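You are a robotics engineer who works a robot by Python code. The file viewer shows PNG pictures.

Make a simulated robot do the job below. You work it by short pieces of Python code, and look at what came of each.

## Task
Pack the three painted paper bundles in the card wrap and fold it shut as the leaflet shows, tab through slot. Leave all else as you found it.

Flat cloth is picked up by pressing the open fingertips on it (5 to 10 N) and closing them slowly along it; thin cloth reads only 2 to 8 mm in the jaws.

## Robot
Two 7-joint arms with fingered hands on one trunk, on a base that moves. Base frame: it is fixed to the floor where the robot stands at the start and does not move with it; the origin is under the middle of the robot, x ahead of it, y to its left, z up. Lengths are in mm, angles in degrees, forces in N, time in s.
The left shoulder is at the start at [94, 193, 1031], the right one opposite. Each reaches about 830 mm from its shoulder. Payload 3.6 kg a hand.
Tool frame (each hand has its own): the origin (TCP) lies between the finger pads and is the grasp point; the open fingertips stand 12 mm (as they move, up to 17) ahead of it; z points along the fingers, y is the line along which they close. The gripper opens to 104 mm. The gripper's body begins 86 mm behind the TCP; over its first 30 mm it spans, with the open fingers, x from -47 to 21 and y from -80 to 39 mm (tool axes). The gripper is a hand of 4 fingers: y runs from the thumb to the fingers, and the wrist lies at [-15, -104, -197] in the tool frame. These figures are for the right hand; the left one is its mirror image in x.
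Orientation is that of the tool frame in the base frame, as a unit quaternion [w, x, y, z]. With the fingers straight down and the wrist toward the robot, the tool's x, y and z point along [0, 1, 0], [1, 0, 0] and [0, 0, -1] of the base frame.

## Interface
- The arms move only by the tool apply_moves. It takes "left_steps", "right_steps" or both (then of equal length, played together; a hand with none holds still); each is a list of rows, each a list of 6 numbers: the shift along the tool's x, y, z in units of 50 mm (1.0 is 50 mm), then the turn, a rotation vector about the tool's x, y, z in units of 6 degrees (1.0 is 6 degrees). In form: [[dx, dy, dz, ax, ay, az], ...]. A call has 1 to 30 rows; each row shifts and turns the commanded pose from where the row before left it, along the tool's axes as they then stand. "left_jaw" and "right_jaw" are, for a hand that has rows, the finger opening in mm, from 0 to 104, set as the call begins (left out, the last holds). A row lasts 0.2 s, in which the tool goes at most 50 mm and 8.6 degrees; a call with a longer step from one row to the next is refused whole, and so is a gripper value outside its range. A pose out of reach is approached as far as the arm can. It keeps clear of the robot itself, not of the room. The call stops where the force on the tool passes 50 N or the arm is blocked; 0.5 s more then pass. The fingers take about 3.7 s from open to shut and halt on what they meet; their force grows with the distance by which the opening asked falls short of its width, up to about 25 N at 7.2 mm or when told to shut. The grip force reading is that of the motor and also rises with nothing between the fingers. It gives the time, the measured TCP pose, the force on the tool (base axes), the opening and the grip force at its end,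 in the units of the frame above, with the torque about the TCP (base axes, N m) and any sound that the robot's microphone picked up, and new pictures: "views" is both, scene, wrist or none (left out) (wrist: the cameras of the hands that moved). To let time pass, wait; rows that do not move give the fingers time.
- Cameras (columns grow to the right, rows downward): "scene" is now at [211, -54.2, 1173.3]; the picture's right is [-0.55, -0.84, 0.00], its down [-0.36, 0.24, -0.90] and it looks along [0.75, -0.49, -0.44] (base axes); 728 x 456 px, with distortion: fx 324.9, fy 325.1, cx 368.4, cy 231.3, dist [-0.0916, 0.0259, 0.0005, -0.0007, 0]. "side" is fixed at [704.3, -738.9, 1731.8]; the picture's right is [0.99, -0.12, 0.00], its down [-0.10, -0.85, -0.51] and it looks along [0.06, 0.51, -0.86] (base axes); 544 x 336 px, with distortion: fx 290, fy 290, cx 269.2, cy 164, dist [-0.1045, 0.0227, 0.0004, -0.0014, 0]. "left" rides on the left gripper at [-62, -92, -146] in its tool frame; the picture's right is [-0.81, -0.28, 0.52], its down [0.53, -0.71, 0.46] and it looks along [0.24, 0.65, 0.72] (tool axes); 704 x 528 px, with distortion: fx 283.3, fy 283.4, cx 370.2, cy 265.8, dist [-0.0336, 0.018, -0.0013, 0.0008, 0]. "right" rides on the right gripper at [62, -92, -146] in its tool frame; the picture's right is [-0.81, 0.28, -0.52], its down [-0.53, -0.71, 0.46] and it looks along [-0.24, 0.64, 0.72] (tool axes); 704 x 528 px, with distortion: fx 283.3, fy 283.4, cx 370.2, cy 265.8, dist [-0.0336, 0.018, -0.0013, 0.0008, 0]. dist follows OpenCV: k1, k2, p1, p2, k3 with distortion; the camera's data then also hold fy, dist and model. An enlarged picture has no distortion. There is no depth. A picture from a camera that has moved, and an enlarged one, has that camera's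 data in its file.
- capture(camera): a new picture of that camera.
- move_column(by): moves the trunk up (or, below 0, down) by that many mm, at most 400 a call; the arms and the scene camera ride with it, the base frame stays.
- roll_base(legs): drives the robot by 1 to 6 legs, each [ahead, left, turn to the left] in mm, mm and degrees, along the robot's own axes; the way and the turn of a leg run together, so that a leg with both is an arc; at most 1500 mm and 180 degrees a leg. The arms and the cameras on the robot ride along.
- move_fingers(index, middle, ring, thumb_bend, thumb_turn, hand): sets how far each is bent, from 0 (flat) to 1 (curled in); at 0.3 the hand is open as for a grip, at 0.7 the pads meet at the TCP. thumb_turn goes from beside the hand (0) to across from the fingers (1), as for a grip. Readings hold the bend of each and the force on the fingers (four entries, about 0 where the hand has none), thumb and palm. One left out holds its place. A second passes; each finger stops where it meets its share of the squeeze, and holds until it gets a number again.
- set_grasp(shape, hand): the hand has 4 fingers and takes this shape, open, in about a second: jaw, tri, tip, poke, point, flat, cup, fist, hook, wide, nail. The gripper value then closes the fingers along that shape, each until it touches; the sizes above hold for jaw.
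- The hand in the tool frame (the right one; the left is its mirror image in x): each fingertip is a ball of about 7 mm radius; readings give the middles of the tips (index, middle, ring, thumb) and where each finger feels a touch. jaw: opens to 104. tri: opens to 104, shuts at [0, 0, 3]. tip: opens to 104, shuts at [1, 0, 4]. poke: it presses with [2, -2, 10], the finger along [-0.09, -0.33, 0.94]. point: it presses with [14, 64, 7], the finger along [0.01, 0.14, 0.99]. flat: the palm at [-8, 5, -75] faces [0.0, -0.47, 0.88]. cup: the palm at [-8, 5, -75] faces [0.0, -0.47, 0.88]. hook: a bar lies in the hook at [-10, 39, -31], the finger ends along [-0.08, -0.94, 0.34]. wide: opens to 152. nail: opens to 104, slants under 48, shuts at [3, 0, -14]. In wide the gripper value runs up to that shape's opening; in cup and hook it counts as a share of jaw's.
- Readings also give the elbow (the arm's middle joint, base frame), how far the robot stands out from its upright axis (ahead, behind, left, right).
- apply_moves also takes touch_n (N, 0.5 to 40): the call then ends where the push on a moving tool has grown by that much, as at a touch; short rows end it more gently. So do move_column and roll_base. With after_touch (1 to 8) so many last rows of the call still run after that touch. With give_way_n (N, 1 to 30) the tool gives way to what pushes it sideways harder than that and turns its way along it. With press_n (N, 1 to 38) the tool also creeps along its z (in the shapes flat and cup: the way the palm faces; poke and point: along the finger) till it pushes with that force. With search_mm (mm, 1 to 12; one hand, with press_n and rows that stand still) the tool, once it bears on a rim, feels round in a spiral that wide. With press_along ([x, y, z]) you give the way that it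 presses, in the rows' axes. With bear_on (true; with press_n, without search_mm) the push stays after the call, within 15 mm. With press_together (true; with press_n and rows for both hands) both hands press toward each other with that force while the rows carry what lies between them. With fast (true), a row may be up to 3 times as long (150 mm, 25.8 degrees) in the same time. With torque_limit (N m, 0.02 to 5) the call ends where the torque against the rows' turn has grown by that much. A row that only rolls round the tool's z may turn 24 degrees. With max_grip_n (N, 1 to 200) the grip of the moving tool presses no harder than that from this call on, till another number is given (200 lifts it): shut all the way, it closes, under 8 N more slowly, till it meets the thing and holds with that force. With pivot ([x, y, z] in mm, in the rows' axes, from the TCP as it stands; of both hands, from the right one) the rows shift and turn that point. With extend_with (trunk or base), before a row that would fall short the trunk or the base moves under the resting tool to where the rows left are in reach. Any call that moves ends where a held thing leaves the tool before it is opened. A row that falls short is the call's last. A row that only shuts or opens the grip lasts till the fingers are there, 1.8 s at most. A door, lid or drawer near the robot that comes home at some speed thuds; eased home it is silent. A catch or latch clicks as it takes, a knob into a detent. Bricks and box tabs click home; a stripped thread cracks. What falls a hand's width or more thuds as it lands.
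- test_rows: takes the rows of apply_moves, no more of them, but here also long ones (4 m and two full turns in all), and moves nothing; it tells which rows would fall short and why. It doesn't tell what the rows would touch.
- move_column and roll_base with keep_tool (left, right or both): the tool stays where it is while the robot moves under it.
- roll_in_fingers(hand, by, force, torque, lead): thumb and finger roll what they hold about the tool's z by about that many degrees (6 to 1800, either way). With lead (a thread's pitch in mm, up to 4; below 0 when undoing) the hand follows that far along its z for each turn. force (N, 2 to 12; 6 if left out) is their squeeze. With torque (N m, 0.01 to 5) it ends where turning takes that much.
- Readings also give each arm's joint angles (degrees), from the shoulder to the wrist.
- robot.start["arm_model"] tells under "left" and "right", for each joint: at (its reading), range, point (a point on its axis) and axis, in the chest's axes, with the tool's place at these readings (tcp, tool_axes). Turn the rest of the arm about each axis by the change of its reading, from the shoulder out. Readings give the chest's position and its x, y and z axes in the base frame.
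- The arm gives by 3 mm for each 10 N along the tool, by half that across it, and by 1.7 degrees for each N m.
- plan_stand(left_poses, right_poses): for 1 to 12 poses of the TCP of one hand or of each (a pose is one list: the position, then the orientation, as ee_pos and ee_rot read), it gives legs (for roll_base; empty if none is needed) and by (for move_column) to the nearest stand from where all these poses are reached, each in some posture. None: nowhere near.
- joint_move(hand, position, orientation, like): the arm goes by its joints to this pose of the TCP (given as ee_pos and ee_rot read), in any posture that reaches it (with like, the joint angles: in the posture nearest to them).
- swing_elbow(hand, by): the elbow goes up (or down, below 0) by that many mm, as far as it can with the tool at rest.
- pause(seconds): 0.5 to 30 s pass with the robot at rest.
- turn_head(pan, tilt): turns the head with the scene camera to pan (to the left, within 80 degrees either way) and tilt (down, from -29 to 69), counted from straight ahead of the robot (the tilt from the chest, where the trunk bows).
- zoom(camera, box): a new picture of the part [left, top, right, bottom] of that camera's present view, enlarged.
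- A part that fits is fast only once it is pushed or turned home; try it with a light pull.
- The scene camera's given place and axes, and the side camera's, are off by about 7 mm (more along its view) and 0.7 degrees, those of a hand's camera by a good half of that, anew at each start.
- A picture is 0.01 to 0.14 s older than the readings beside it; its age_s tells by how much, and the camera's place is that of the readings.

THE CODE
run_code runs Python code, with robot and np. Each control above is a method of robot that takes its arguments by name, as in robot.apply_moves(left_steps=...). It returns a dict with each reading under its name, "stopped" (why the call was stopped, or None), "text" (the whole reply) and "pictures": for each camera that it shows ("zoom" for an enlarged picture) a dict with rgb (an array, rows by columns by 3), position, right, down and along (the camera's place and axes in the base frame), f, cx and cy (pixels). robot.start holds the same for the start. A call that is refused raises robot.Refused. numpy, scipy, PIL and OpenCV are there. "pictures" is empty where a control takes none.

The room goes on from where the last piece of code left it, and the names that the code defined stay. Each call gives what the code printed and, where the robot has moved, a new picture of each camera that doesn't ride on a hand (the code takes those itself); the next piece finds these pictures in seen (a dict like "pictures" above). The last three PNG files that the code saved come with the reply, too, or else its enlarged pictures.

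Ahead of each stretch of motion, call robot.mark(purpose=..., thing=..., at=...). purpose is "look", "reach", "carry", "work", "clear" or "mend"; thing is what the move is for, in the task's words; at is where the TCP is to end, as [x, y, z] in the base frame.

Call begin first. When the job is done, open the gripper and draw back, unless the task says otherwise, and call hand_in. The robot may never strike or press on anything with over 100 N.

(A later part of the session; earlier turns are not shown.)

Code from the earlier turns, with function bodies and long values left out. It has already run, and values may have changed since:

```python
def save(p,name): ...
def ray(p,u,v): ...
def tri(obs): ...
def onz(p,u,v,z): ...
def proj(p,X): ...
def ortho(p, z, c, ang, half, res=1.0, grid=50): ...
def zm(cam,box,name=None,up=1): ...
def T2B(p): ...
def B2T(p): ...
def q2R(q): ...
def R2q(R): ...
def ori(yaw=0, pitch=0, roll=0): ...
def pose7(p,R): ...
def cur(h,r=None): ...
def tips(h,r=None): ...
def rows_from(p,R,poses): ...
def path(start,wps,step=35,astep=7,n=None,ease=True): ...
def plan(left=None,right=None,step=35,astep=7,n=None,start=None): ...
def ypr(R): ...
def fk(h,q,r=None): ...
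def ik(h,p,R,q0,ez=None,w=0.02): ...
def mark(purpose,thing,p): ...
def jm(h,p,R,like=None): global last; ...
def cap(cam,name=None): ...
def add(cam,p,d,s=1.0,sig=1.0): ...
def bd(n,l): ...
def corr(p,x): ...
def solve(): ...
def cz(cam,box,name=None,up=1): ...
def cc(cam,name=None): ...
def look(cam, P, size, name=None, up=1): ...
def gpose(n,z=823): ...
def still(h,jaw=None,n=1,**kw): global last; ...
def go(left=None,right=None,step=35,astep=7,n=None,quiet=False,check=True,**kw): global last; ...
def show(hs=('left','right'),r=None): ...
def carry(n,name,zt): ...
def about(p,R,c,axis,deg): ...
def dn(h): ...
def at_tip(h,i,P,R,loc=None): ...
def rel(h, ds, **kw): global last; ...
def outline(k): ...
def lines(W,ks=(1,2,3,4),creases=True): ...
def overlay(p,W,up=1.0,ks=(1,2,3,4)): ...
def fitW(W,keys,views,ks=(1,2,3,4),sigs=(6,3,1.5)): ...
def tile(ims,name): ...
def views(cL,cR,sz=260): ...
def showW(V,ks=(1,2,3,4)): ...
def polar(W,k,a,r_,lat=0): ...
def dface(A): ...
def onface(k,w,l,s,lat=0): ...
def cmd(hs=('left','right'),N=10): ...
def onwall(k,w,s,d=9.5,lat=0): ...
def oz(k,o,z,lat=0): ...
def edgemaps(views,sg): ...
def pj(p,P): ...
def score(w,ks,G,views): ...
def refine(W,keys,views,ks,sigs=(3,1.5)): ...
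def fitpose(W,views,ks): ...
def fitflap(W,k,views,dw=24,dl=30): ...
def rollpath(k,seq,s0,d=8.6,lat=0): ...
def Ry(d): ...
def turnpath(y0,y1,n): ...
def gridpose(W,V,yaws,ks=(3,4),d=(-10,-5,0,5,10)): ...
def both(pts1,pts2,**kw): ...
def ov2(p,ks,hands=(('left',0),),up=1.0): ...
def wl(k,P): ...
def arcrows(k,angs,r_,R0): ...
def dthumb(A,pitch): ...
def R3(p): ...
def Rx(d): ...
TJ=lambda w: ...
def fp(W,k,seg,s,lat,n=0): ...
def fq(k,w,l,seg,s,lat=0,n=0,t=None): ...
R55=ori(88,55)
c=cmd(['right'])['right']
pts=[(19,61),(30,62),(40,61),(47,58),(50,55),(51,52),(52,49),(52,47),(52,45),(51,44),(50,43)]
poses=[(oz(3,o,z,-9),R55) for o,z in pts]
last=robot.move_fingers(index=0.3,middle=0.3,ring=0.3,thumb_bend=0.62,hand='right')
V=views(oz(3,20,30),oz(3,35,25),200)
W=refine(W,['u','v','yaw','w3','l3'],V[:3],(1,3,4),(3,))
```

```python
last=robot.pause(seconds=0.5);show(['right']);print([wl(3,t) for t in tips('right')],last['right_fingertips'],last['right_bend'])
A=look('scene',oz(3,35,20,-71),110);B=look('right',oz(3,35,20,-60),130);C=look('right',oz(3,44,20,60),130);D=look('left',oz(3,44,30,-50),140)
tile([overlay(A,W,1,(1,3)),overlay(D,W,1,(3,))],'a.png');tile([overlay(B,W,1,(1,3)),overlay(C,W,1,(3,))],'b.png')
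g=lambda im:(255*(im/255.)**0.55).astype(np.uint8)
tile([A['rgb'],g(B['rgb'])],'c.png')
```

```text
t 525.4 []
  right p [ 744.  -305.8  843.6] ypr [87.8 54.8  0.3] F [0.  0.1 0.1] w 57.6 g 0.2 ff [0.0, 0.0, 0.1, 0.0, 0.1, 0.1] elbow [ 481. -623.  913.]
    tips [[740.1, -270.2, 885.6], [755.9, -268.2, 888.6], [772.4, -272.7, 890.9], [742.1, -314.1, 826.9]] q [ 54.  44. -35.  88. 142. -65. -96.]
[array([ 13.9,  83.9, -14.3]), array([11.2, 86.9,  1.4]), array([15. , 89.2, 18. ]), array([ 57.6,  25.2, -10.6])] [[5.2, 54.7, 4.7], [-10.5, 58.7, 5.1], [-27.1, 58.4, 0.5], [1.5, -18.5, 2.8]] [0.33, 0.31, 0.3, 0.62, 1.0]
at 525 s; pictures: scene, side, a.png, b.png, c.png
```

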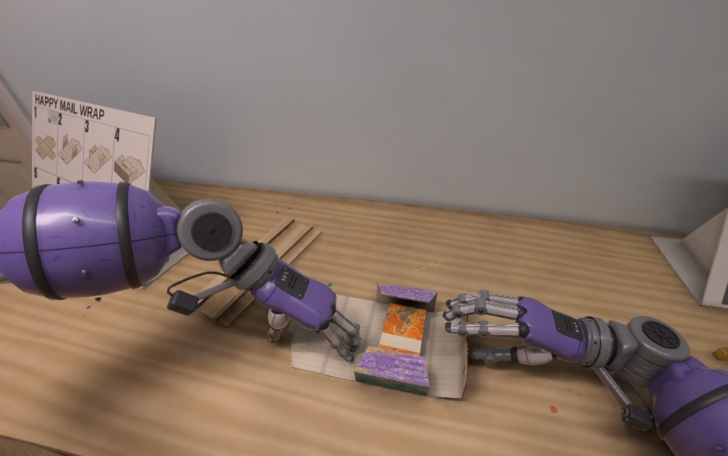

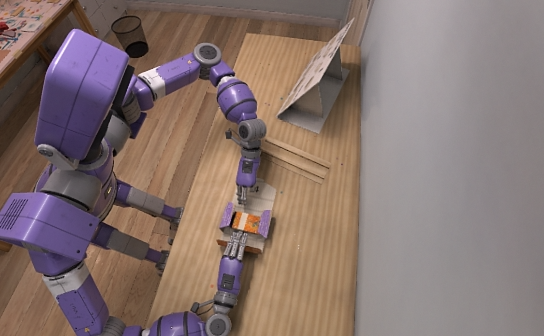

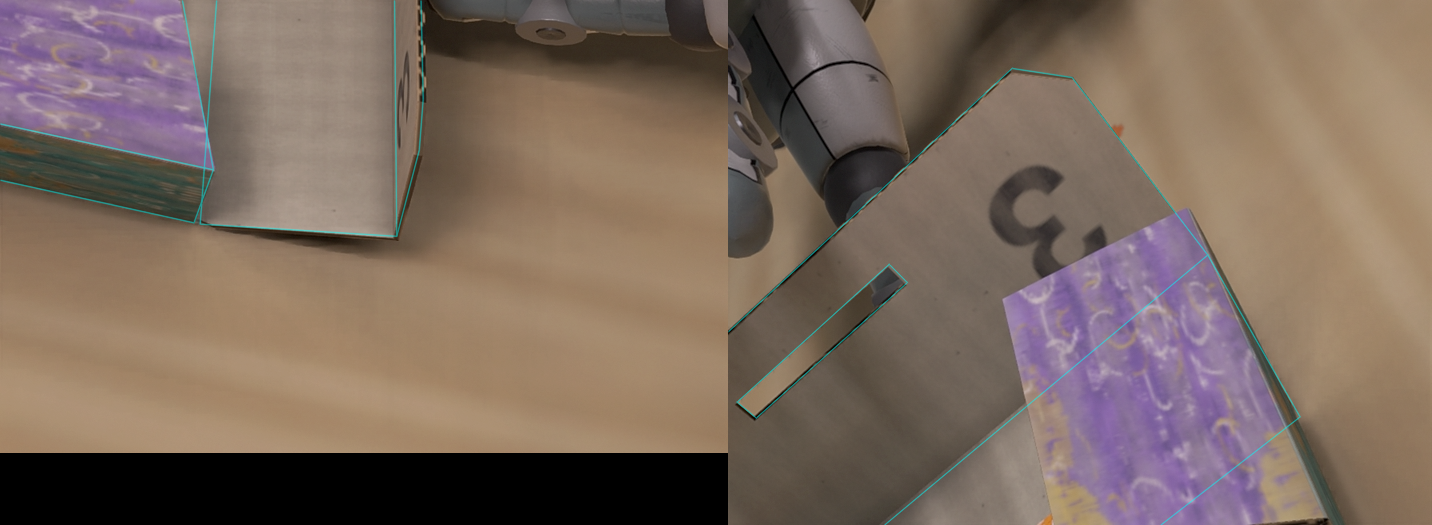

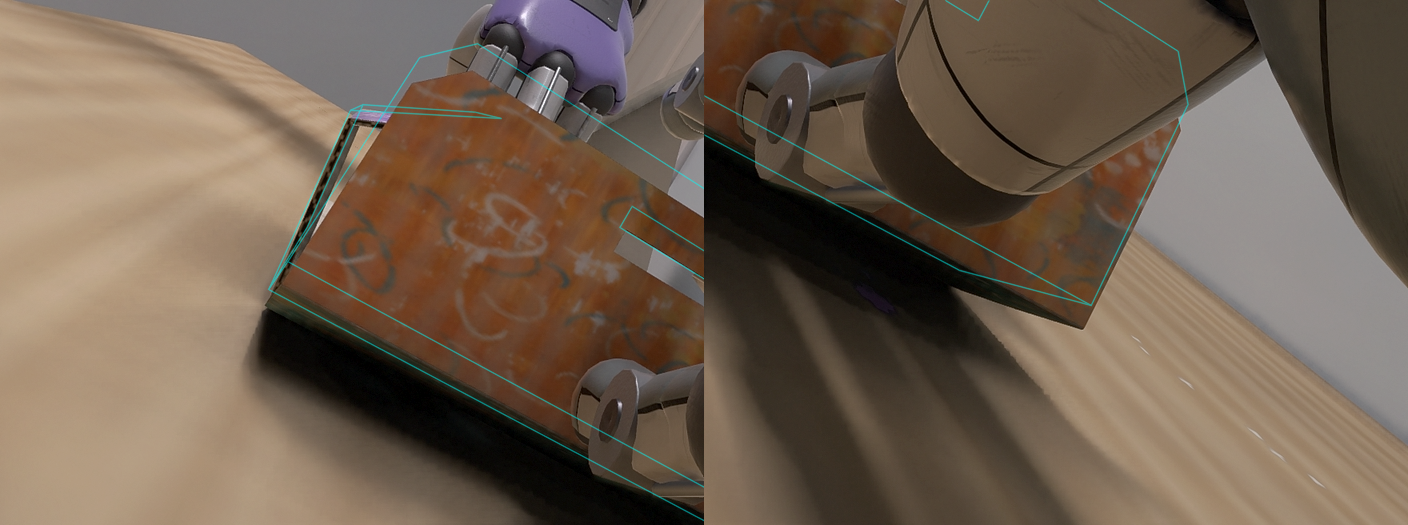

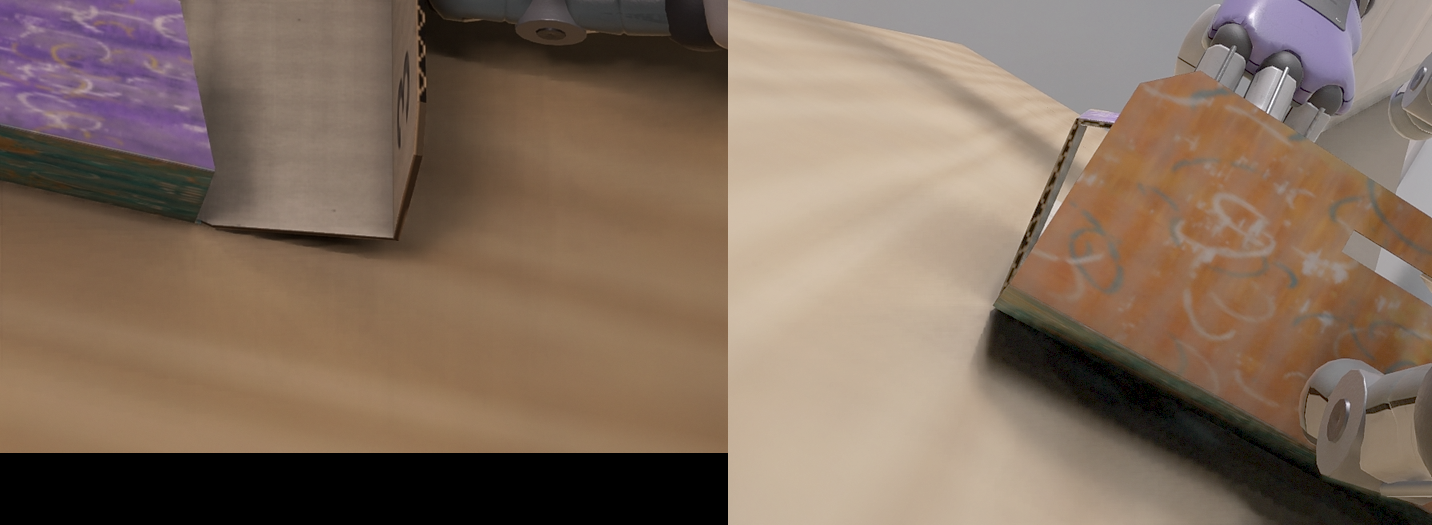

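```python
import cv2
B=look('right',tips('right')[3],70);im=g(B['rgb']).copy()
P=tips('right')[3];uv=proj(B,T2B(P))[0];d=(T2B(P)-B['position'])@B['along']
cv2.circle(im,tuple(int(x) for x in uv),int(7*B['f']/d),(0,255,0),1)
B2=dict(B);B2['rgb']=im
A=look('scene',P,90);ia=A['rgb'].copy();uv=proj(A,T2B(P))[0];d2=(T2B(P)-A['position'])@A['along']
cv2.circle(ia,tuple(int(x) for x in uv),int(7*A['f']/d2),(0,255,0),1)
tile([overlay(B2,W,1,(3,)),ia],'a.png');print(B['f']/d,A['f']/d2)
c=cmd(['right'])['right'];print(wl(3,c[0]+c[1]@np.array(last['right_fingertips'][3])),ypr(c[1]))
```

```text
9.803867073392952 3.983146052839747
[58.  26.4 -9.5] [88. 55. -0.]
at 525 s; pictures: scene, side, a.png
```

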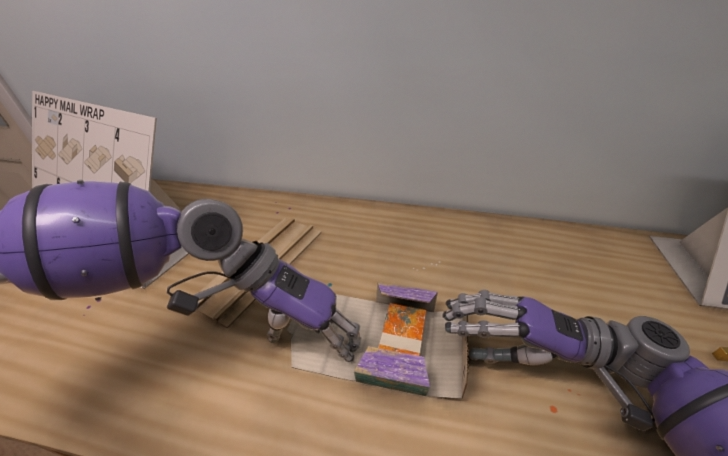

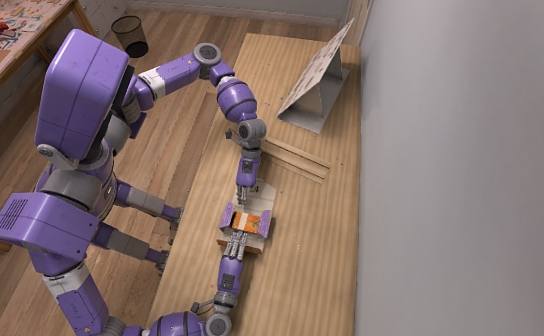

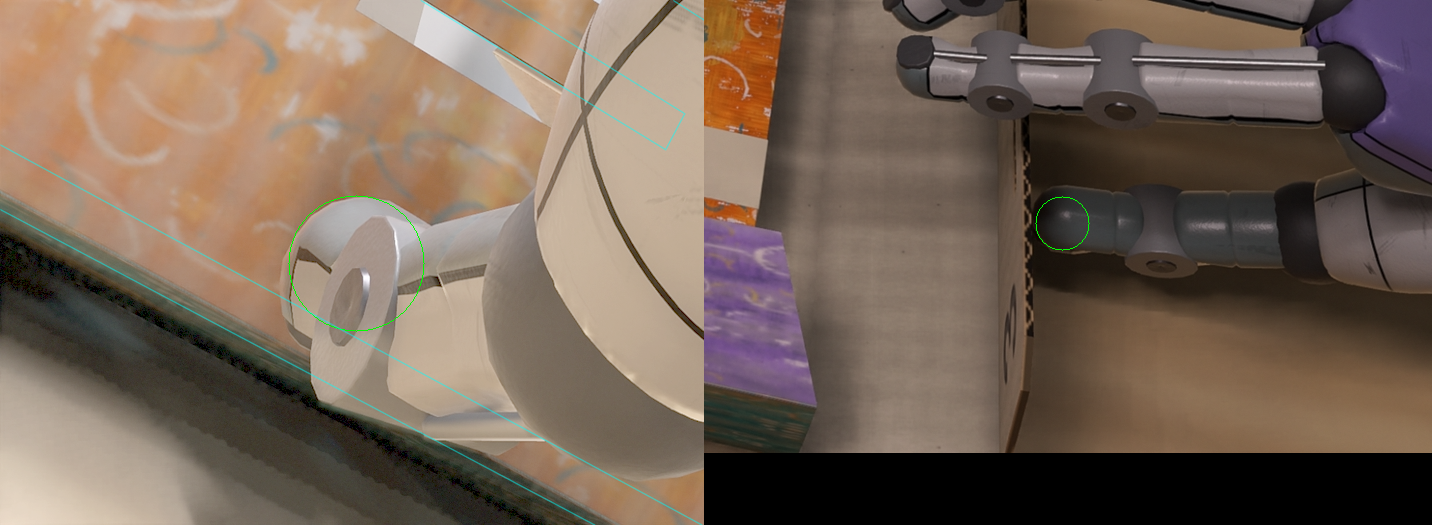

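```python
TB=np.array(last['right_fingertips'][3]);R48=ori(87.7,48)
c=cmd(['right'])['right']
pts=[(57.5,21.5,52),(56.5,17,49),(54.5,13.6,48),(52,13.3,48),(49.6,14,48),(47.6,18.3,48),(44.8,23,48),(41,28,48),(36.2,32.5,48),(31,35,48)]
poses=[at_tip('right',3,oz(3,o,z,-9),ori(87.7,p),TB) for o,z,p in pts]
mark('work','flap 3 of the card wrap',poses[-1][0])
last=robot.apply_moves(right_steps=rows_from(*c,poses),touch_n=8);show()
V=views(oz(3,0,35),oz(3,10,35),200)
W['b']=0;W['w3']=57;W['l3']=75
W=fitflap(W,3,V[:3],9,6)
W=refine(W,['b','w3','l3'],V[:3],(1,3),(3,))
showW(V);print([wl(3,t) for t in tips('right')],last['right_fingertips'])
```

```text
t 528.1 []
  left p [726.9 -80.3 812.6] ypr [-89.8  -0.2   1.1] F [-1.7  4.  12.8] w 103.6 g 0.1 ff [0.0, 12.9, 0.0, 0.0, 0.1, 0.0] elbow [ 543.  225. 1087.]
    tips [[717.6, -140.0, 808.6], [735.4, -139.1, 808.2], [750.6, -73.1, 867.4], [726.3, -20.9, 810.8]] q [110.  60. -98. 110. 108. -48. -53.]
    touch [None, [734.9, -142.0, 802.1], None, None]
  right p [ 746.5 -277.3  852.6] ypr [87.7 48.2  0. ] F [-0.2 -1.7  0.3] w 53.8 g 0.4 ff [0.0, 0.0, 0.1, 0.0, 1.1, 0.1] elbow [ 494. -624.  923.]
    tips [[743.0, -237.2, 890.3], [759.7, -234.5, 893.9], [775.2, -239.1, 895.8], [743.2, -285.8, 841.8]] q [ 57.  44. -39.  95. 134. -57. -87.]
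    touch [None, None, None, [742.8, -279.3, 844.0]]
{'u': 757.0, 'v': -207.0, 'yaw': 87.7, 'w1': 81.7, 'l1': 69.8, 'w2': 77.9, 'l2': 75.6, 'w3': 60.0, 'l3': 72.8, 'w4': 0, 'l4': 0, 't': 0, 'b': 1.4}
[array([-19.3,  88.6, -12.8]), array([-22.6,  92.2,   3.8]), array([-18.6,  94.1,  19.5]), array([ 29.3,  40.1, -10.6])] [[5.2, 54.7, 4.7], [-11.4, 59.6, 4.8], [-27.1, 58.4, 0.5], [3.0, -13.8, 0.7]]
at 528 s; pictures: scene, side, a.png, b.png
```

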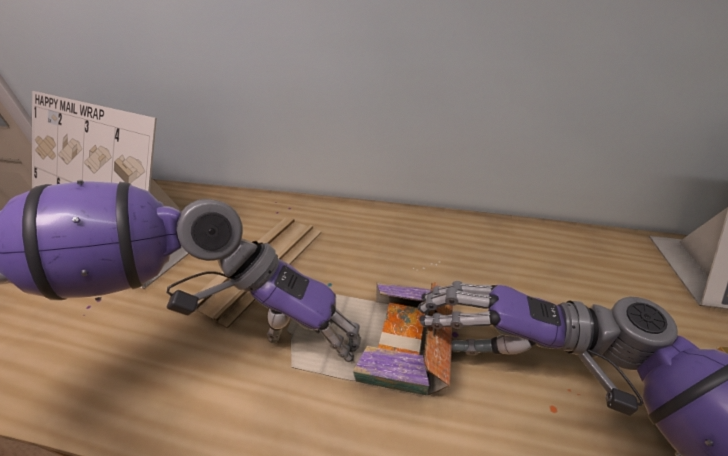

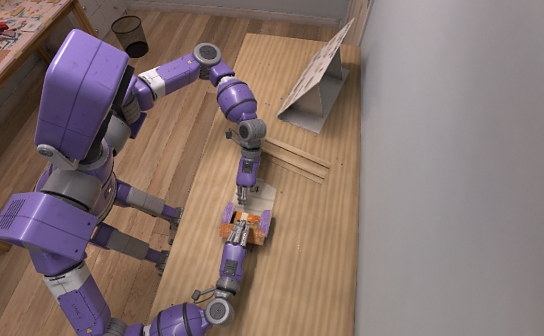

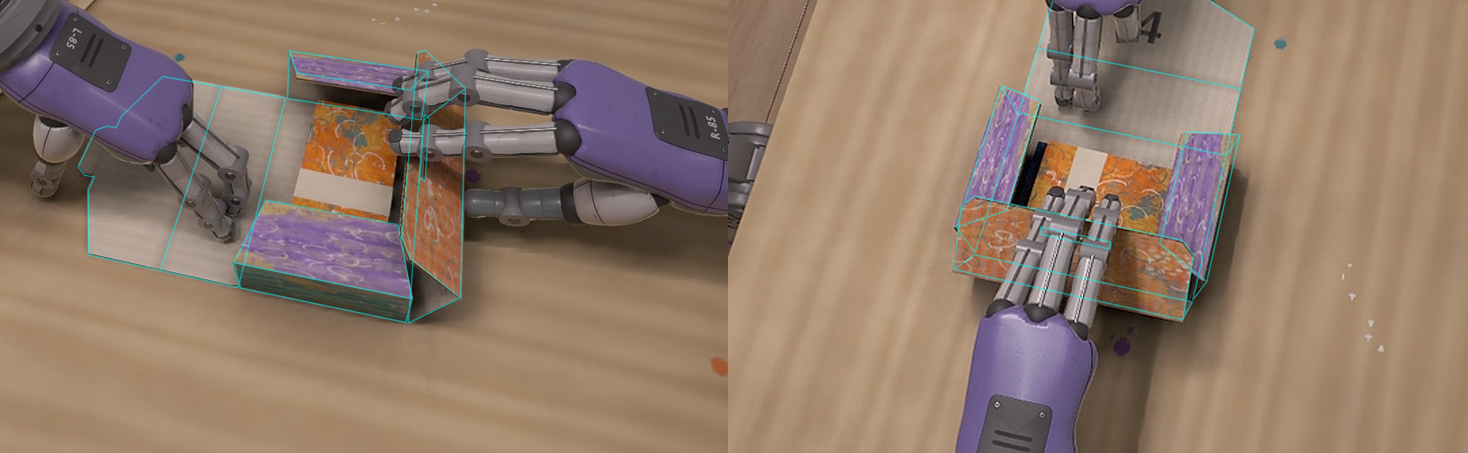

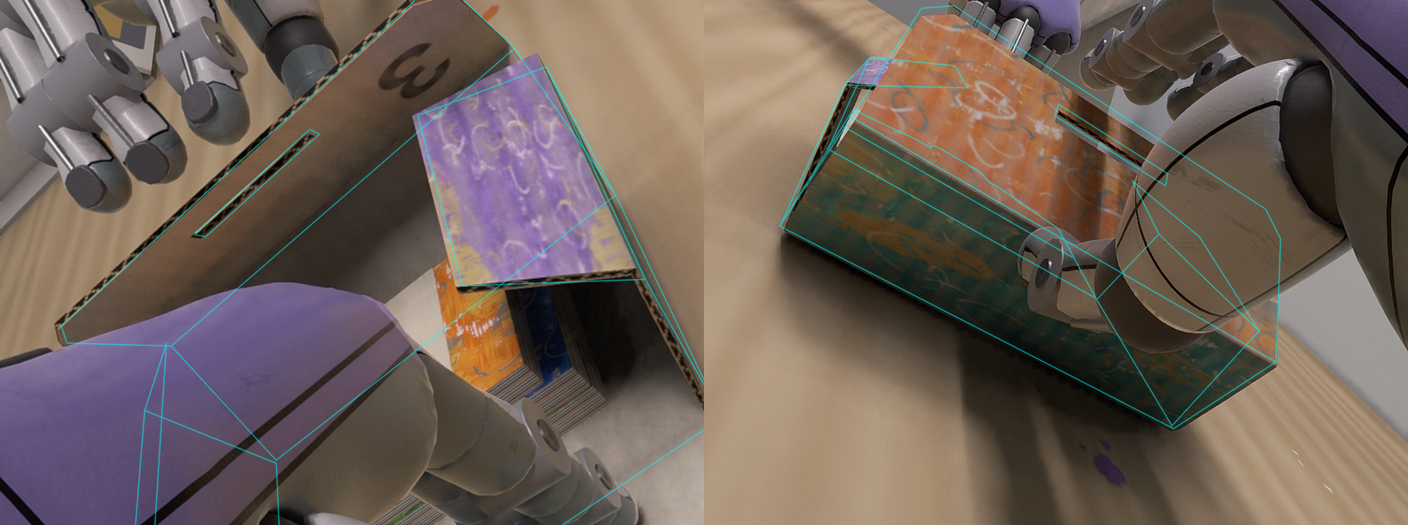

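```python
c=cmd(['right'])['right']
pts=[(27,36.5,48.5),(23,37.8,49),(19,38.5,49.5),(15.5,39,50)]
poses=[at_tip('right',3,oz(3,o,z,-9),ori(87.7,p),TB) for o,z,p in pts]
mark('work','flap 3 of the card wrap',poses[-1][0])
last=robot.apply_moves(right_steps=rows_from(*c,poses),touch_n=8);show(['right'])
V=views(oz(3,-10,40),oz(3,0,40),200)
W['b']=0;W['w3']=81;W['l3']=68
W=fitflap(W,3,V[:3],9,12)
showW(V);print([wl(3,t) for t in tips('right')],last['right_fingertips'],'lid tip',wl(3,fp(W,3,1,51,0)))
```

```text
t 529.2 []
  right p [ 749.2 -263.   857.1] ypr [87.9 50.  -0.3] F [ 1.3 -1.5 -0.4] w 54.0 g 0.5 ff [0.1, 0.1, 0.1, 0.1, 2.1, 0.0] elbow [ 502. -617.  917.]
    tips [[744.6, -224.1, 896.9], [762.1, -221.6, 899.7], [777.6, -226.3, 901.6], [745.9, -271.2, 846.1]] q [ 58.  43. -40.  95. 135. -56. -87.]
    touch [None, None, None, [745.8, -264.6, 846.3]]
{'u': 757.0, 'v': -207.0, 'yaw': 87.7, 'w1': 81.7, 'l1': 69.8, 'w2': 77.9, 'l2': 75.6, 'w3': 79.9, 'l3': 66.7, 'w4': 0, 'l4': 0, 't': 0, 'b': 0}
[array([-32.4,  95.2, -11.7]), array([-35.7,  98. ,   5.7]), array([-31.6,  99.9,  21.4]), array([14.6, 44.4, -8.5])] [[6.0, 55.4, 4.1], [-11.4, 59.6, 4.8], [-27.1, 58.4, 0.5], [3.0, -13.8, 0.7]] lid tip [-34.3  74.3  -0. ]
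at 529 s; pictures: scene, side, a.png, b.png
```

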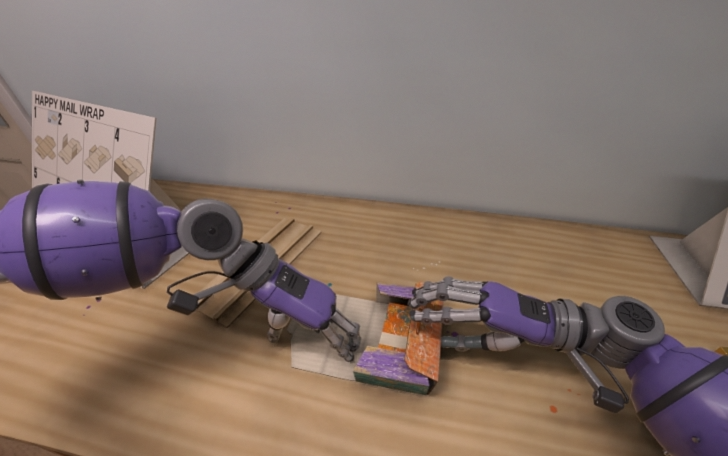

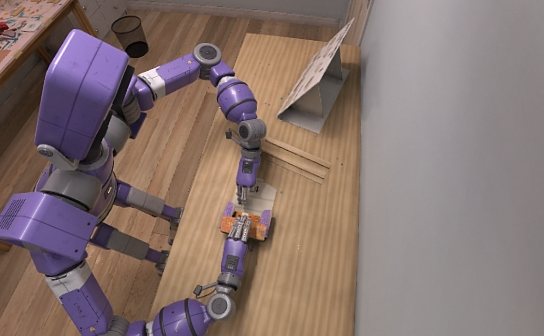

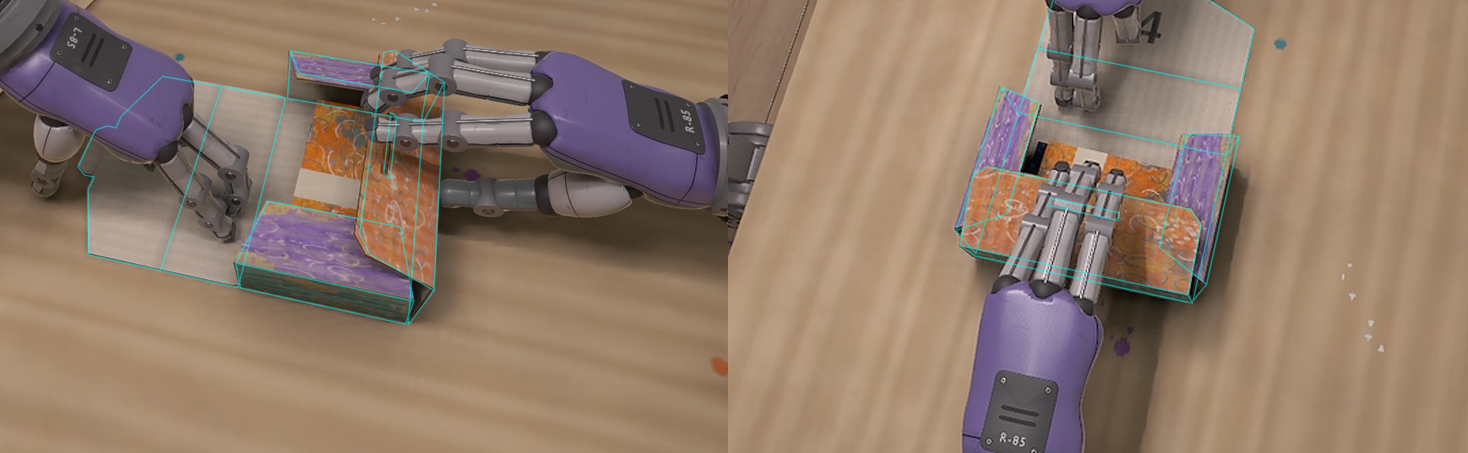

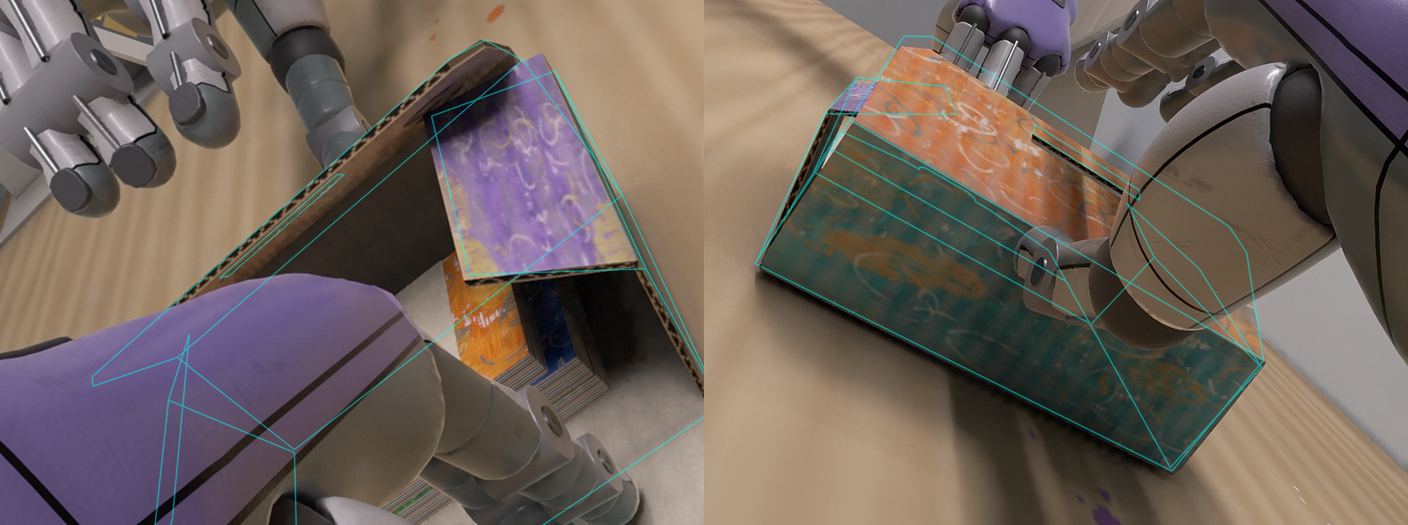

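```python
last=robot.move_fingers(index=0.64,middle=0.64,ring=0.64,hand='right')
last=robot.pause(seconds=0.7);show(['right'])
V=views(oz(3,-10,40),oz(3,0,40),200)
W['l3']=74
W=fitflap(W,3,V[:3],6,12)
showW(V);print([wl(3,t) for t in tips('right')],last['right_fingertips'],last['right_bend'],'lid tip',wl(3,fp(W,3,1,51,0)))
```

```text
t 531.2 []
  right p [ 749.1 -263.2  857. ] ypr [88.  50.  -0.2] F [-0.4 -2.5  0.4] w 14.6 g 1.2 ff [0.0, 0.3, 0.1, 0.1, 1.9, 0.0] elbow [ 502. -617.  917.]
    tips [[743.7, -250.0, 865.7], [761.0, -249.9, 865.4], [777.2, -254.0, 870.0], [745.8, -271.4, 846.0]] q [ 58.  43. -40.  95. 135. -56. -87.]
    touch [None, None, None, [745.8, -263.8, 846.0]]
{'u': 757.0, 'v': -207.0, 'yaw': 87.7, 'w1': 81.7, 'l1': 69.8, 'w2': 77.9, 'l2': 75.6, 'w3': 79.9, 'l3': 70.0, 'w4': 0, 'l4': 0, 't': 0, 'b': 0}
[array([ -6.5,  64. , -11.6]), array([-7.3, 63.7,  5.7]), array([-3.9, 68.3, 22.1]), array([14.8, 44.3, -8.6])] [[5.9, 15.0, 4.3], [-11.4, 15.2, 5.1], [-27.8, 16.5, -0.5], [3.0, -13.8, 0.7]] [0.64, 0.64, 0.64, 0.61, 1.0] lid tip [-35.9  71.8  -0. ]
at 531 s; pictures: scene, side, a.png, b.png
```

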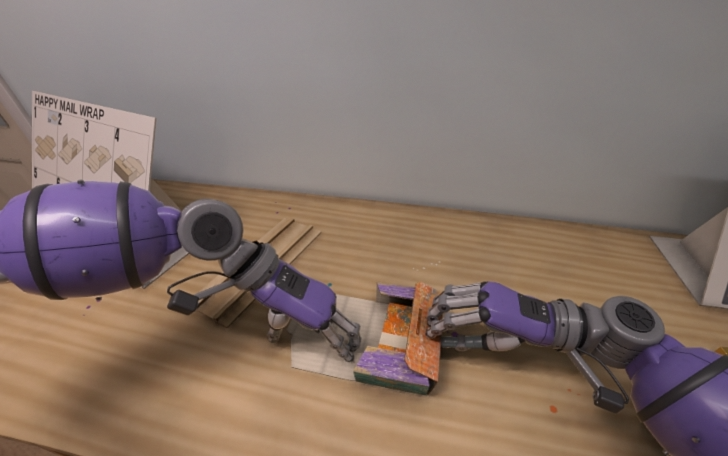

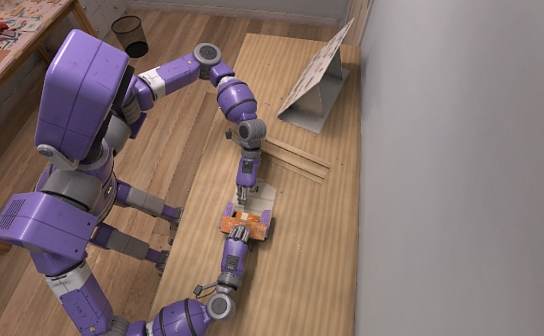

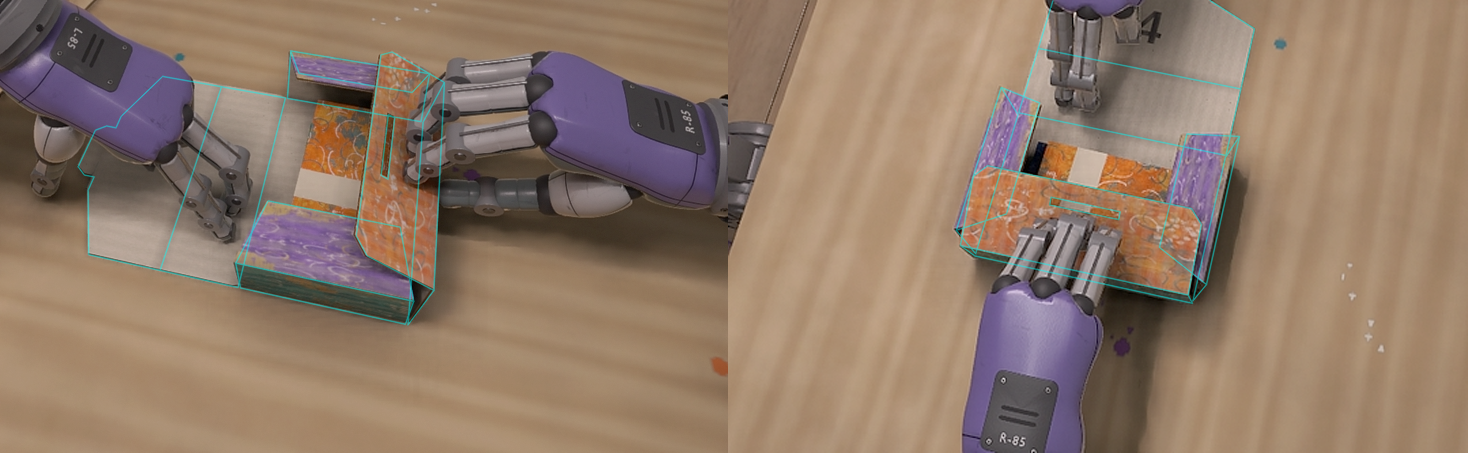

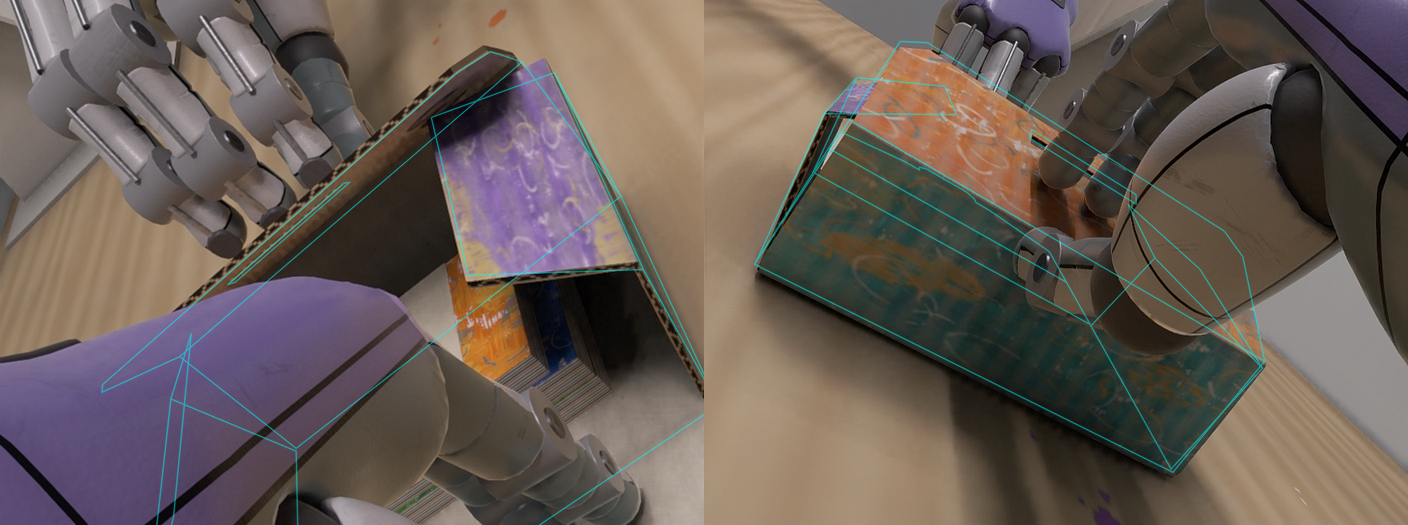

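```python
c=cmd(['right'])['right']
pts=[(15,38.8,47),(14.5,38.5,44),(14,38.2,41),(13,38,38),(11.5,37.8,36),(10,37.6,35),(8.5,37.5,34)]
poses=[at_tip('right',3,oz(3,o,z,-9),ori(87.7,p),TB) for o,z,p in pts]
mark('work','flap 3 of the card wrap',poses[-1][0])
last=robot.apply_moves(right_steps=rows_from(*c,poses),touch_n=10);show()
V=views(oz(3,-20,40),oz(3,0,40),220)
W['w3']=88;W['l3']=86
W=fitflap(W,3,V[:3],6,9)
W.update(w1=84,l1=88,w2=82,l2=90)
for k in (1,2): W=fitflap(W,k,V[:3],9,12)
showW(V);print([wl(3,t) for t in tips('right')],last['right_fingertips'],last['right_bend'],'lid tip',wl(3,fp(W,3,1,51,0)))
```

```text
t 533.1 []
  left p [727.  -80.7 812.6] ypr [-89.9  -0.3   1. ] F [-0.3  3.7 11.6] w 103.8 g 0.2 ff [0.0, 12.4, 0.0, 0.1, 0.0, 0.1] elbow [ 543.  225. 1087.]
    tips [[717.6, -140.3, 808.6], [735.4, -139.5, 808.1], [750.9, -73.6, 867.4], [726.5, -21.2, 810.9]] q [110.  60. -98. 110. 107. -48. -53.]
    touch [None, [734.2, -142.4, 801.0], None, None]
  right p [ 748.1 -251.3  853.4] ypr [87.7 34.3 -0.1] F [-1.1 -2.2  1.8] w 14.7 g 1.2 ff [0.1, 0.3, 0.1, 0.1, 2.1, 0.0] elbow [ 528. -624.  953.]
    tips [[742.8, -236.2, 858.3], [760.1, -236.3, 857.8], [776.4, -239.1, 863.1], [744.6, -262.1, 845.0]] q [ 69.  46. -50. 102. 118. -50. -68.]
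    touch [None, None, None, [745.3, -255.9, 843.7]]
{'u': 757.0, 'v': -207.0, 'yaw': 87.7, 'w1': 83.2, 'l1': 86.5, 'w2': 82.5, 'l2': 89.7, 'w3': 90.7, 'l3': 81.9, 'w4': 0, 'l4': 0, 't': 0, 'b': 0}
[array([-20.2,  56.6, -13.1]), array([-20.8,  56.1,   4.2]), array([-18.7,  61.4,  20.6]), array([  5.6,  43.3, -10.2])] [[5.9, 15.0, 4.3], [-11.4, 15.2, 5.1], [-27.8, 16.5, -0.5], [3.0, -13.8, 0.7]] [0.64, 0.64, 0.64, 0.61, 1.0] lid tip [-51.1  53.6  -0. ]
at 533 s; pictures: scene, side, a.png, b.png
```

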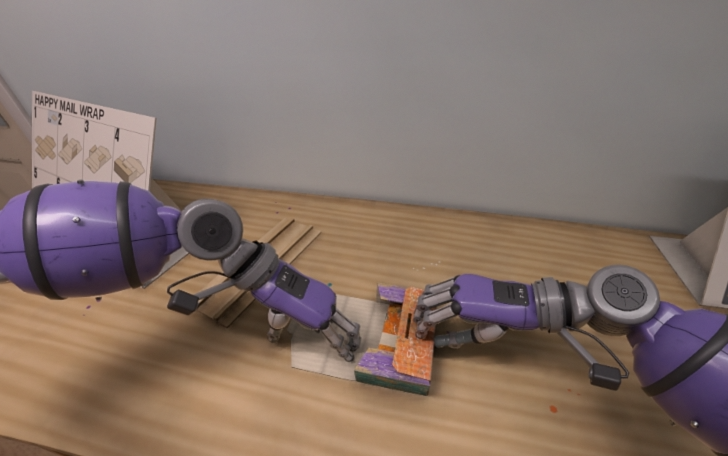

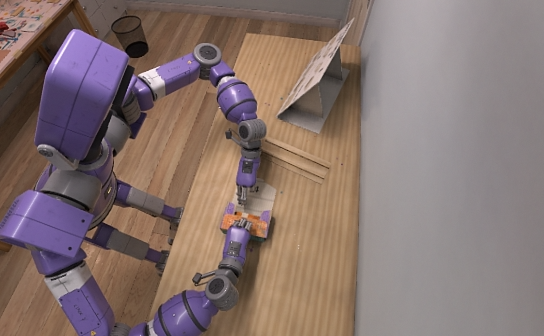

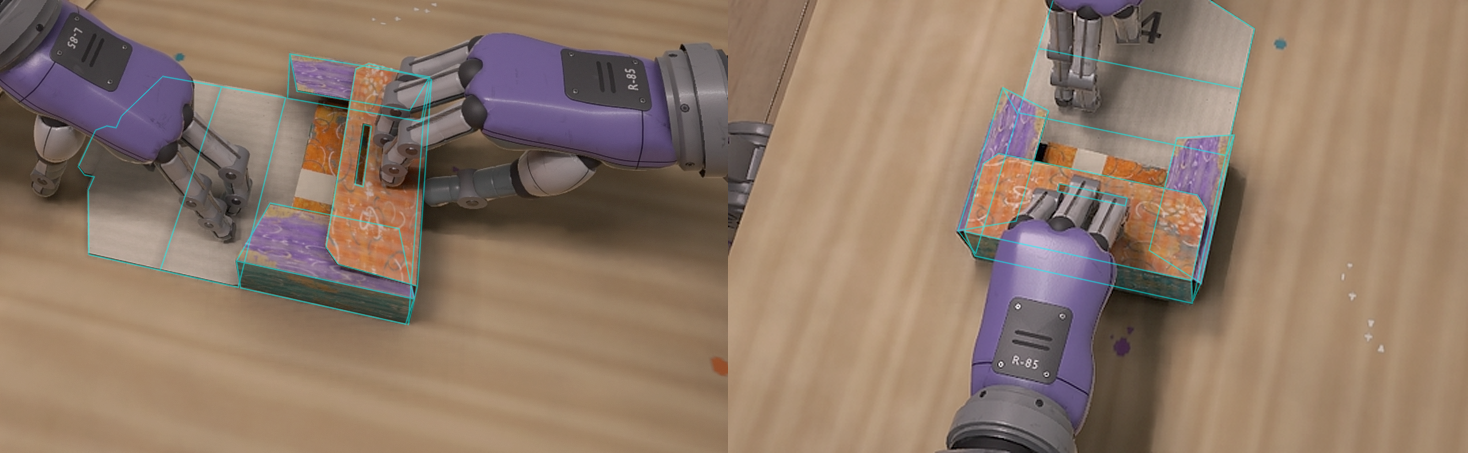

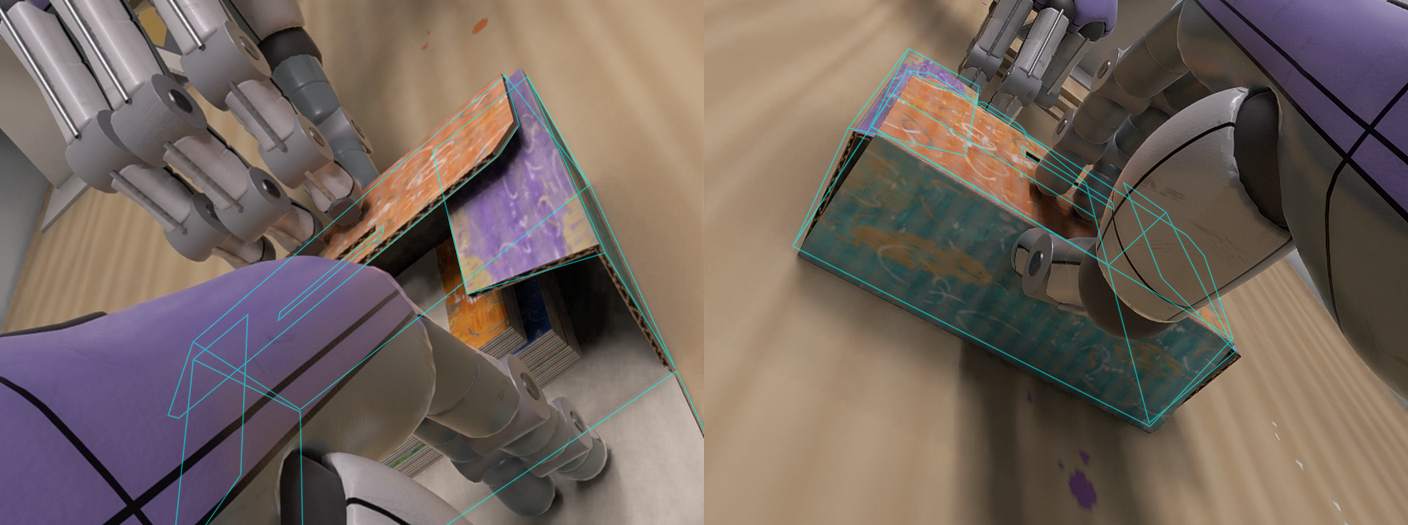

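```python
mark('work','flap 3 of the card wrap',cur('right')[0]-[0,0,4])
still('right',n=7,press_n=9,press_along=dn('right'),bear_on=True)
V=views(oz(3,-30,40),oz(3,0,40),220)
W['l3']=92
W=fitflap(W,3,V[:3],3,9)
W.update(l1=95,l2=95)
for k in (1,2): W=fitflap(W,k,V[:3],6,9)
showW(V);print([wl(3,t) for t in tips('right')],last['right_fingertips'],last['right_bend'],'lid tip',wl(3,fp(W,3,1,51,0)));show(['left'])
```

```text
t 535.0 []
  right p [ 748.1 -251.8  850.2] ypr [87.9 34.5 -0.2] F [-1.1 -1.7  6.5] w 14.6 g 5.5 ff [0.0, 10.1, 0.0, 0.0, 1.3, 0.1] elbow [ 527. -628.  950.]
    tips [[742.8, -236.7, 855.1], [758.9, -237.1, 855.8], [776.4, -239.6, 860.0], [744.7, -262.6, 841.8]] q [ 68.  46. -50. 102. 118. -50. -68.]
    touch [None, [761.7, -234.2, 848.1], None, [744.8, -256.3, 840.9]]
{'u': 757.0, 'v': -207.0, 'yaw': 87.7, 'w1': 83.4, 'l1': 92.9, 'w2': 82.8, 'l2': 91.3, 'w3': 91.1, 'l3': 88.4, 'w4': 0, 'l4': 0, 't': 0, 'b': 0}
[array([-19.7,  53.4, -13. ]), array([-20. ,  54.1,   3.1]), array([-18.2,  58.3,  20.7]), array([  6.1,  40.1, -10.1])] [[5.9, 15.0, 4.3], [-10.2, 15.6, 4.0], [-27.8, 16.5, -0.5], [3.0, -13.8, 0.7]] [0.64, 0.63, 0.64, 0.61, 1.0] lid tip [-51.9  47.4  -0. ]
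t 535.0 []
  left p [726.8 -80.5 812.6] ypr [-89.8  -0.4   1. ] F [-0.9  3.5 11.7] w 103.8 g 0.1 ff [0.0, 11.8, 0.0, 0.0, 0.0, 0.0] elbow [ 543.  225. 1087.]
    tips [[717.4, -140.2, 808.4], [735.2, -139.4, 808.0], [750.6, -73.5, 867.4], [726.2, -21.1, 811.0]] q [110.  60. -98. 110. 107. -48. -53.]
    touch [None, [733.8, -142.6, 801.6], None, None]
at 535 s; pictures: scene, side, a.png, b.png
```

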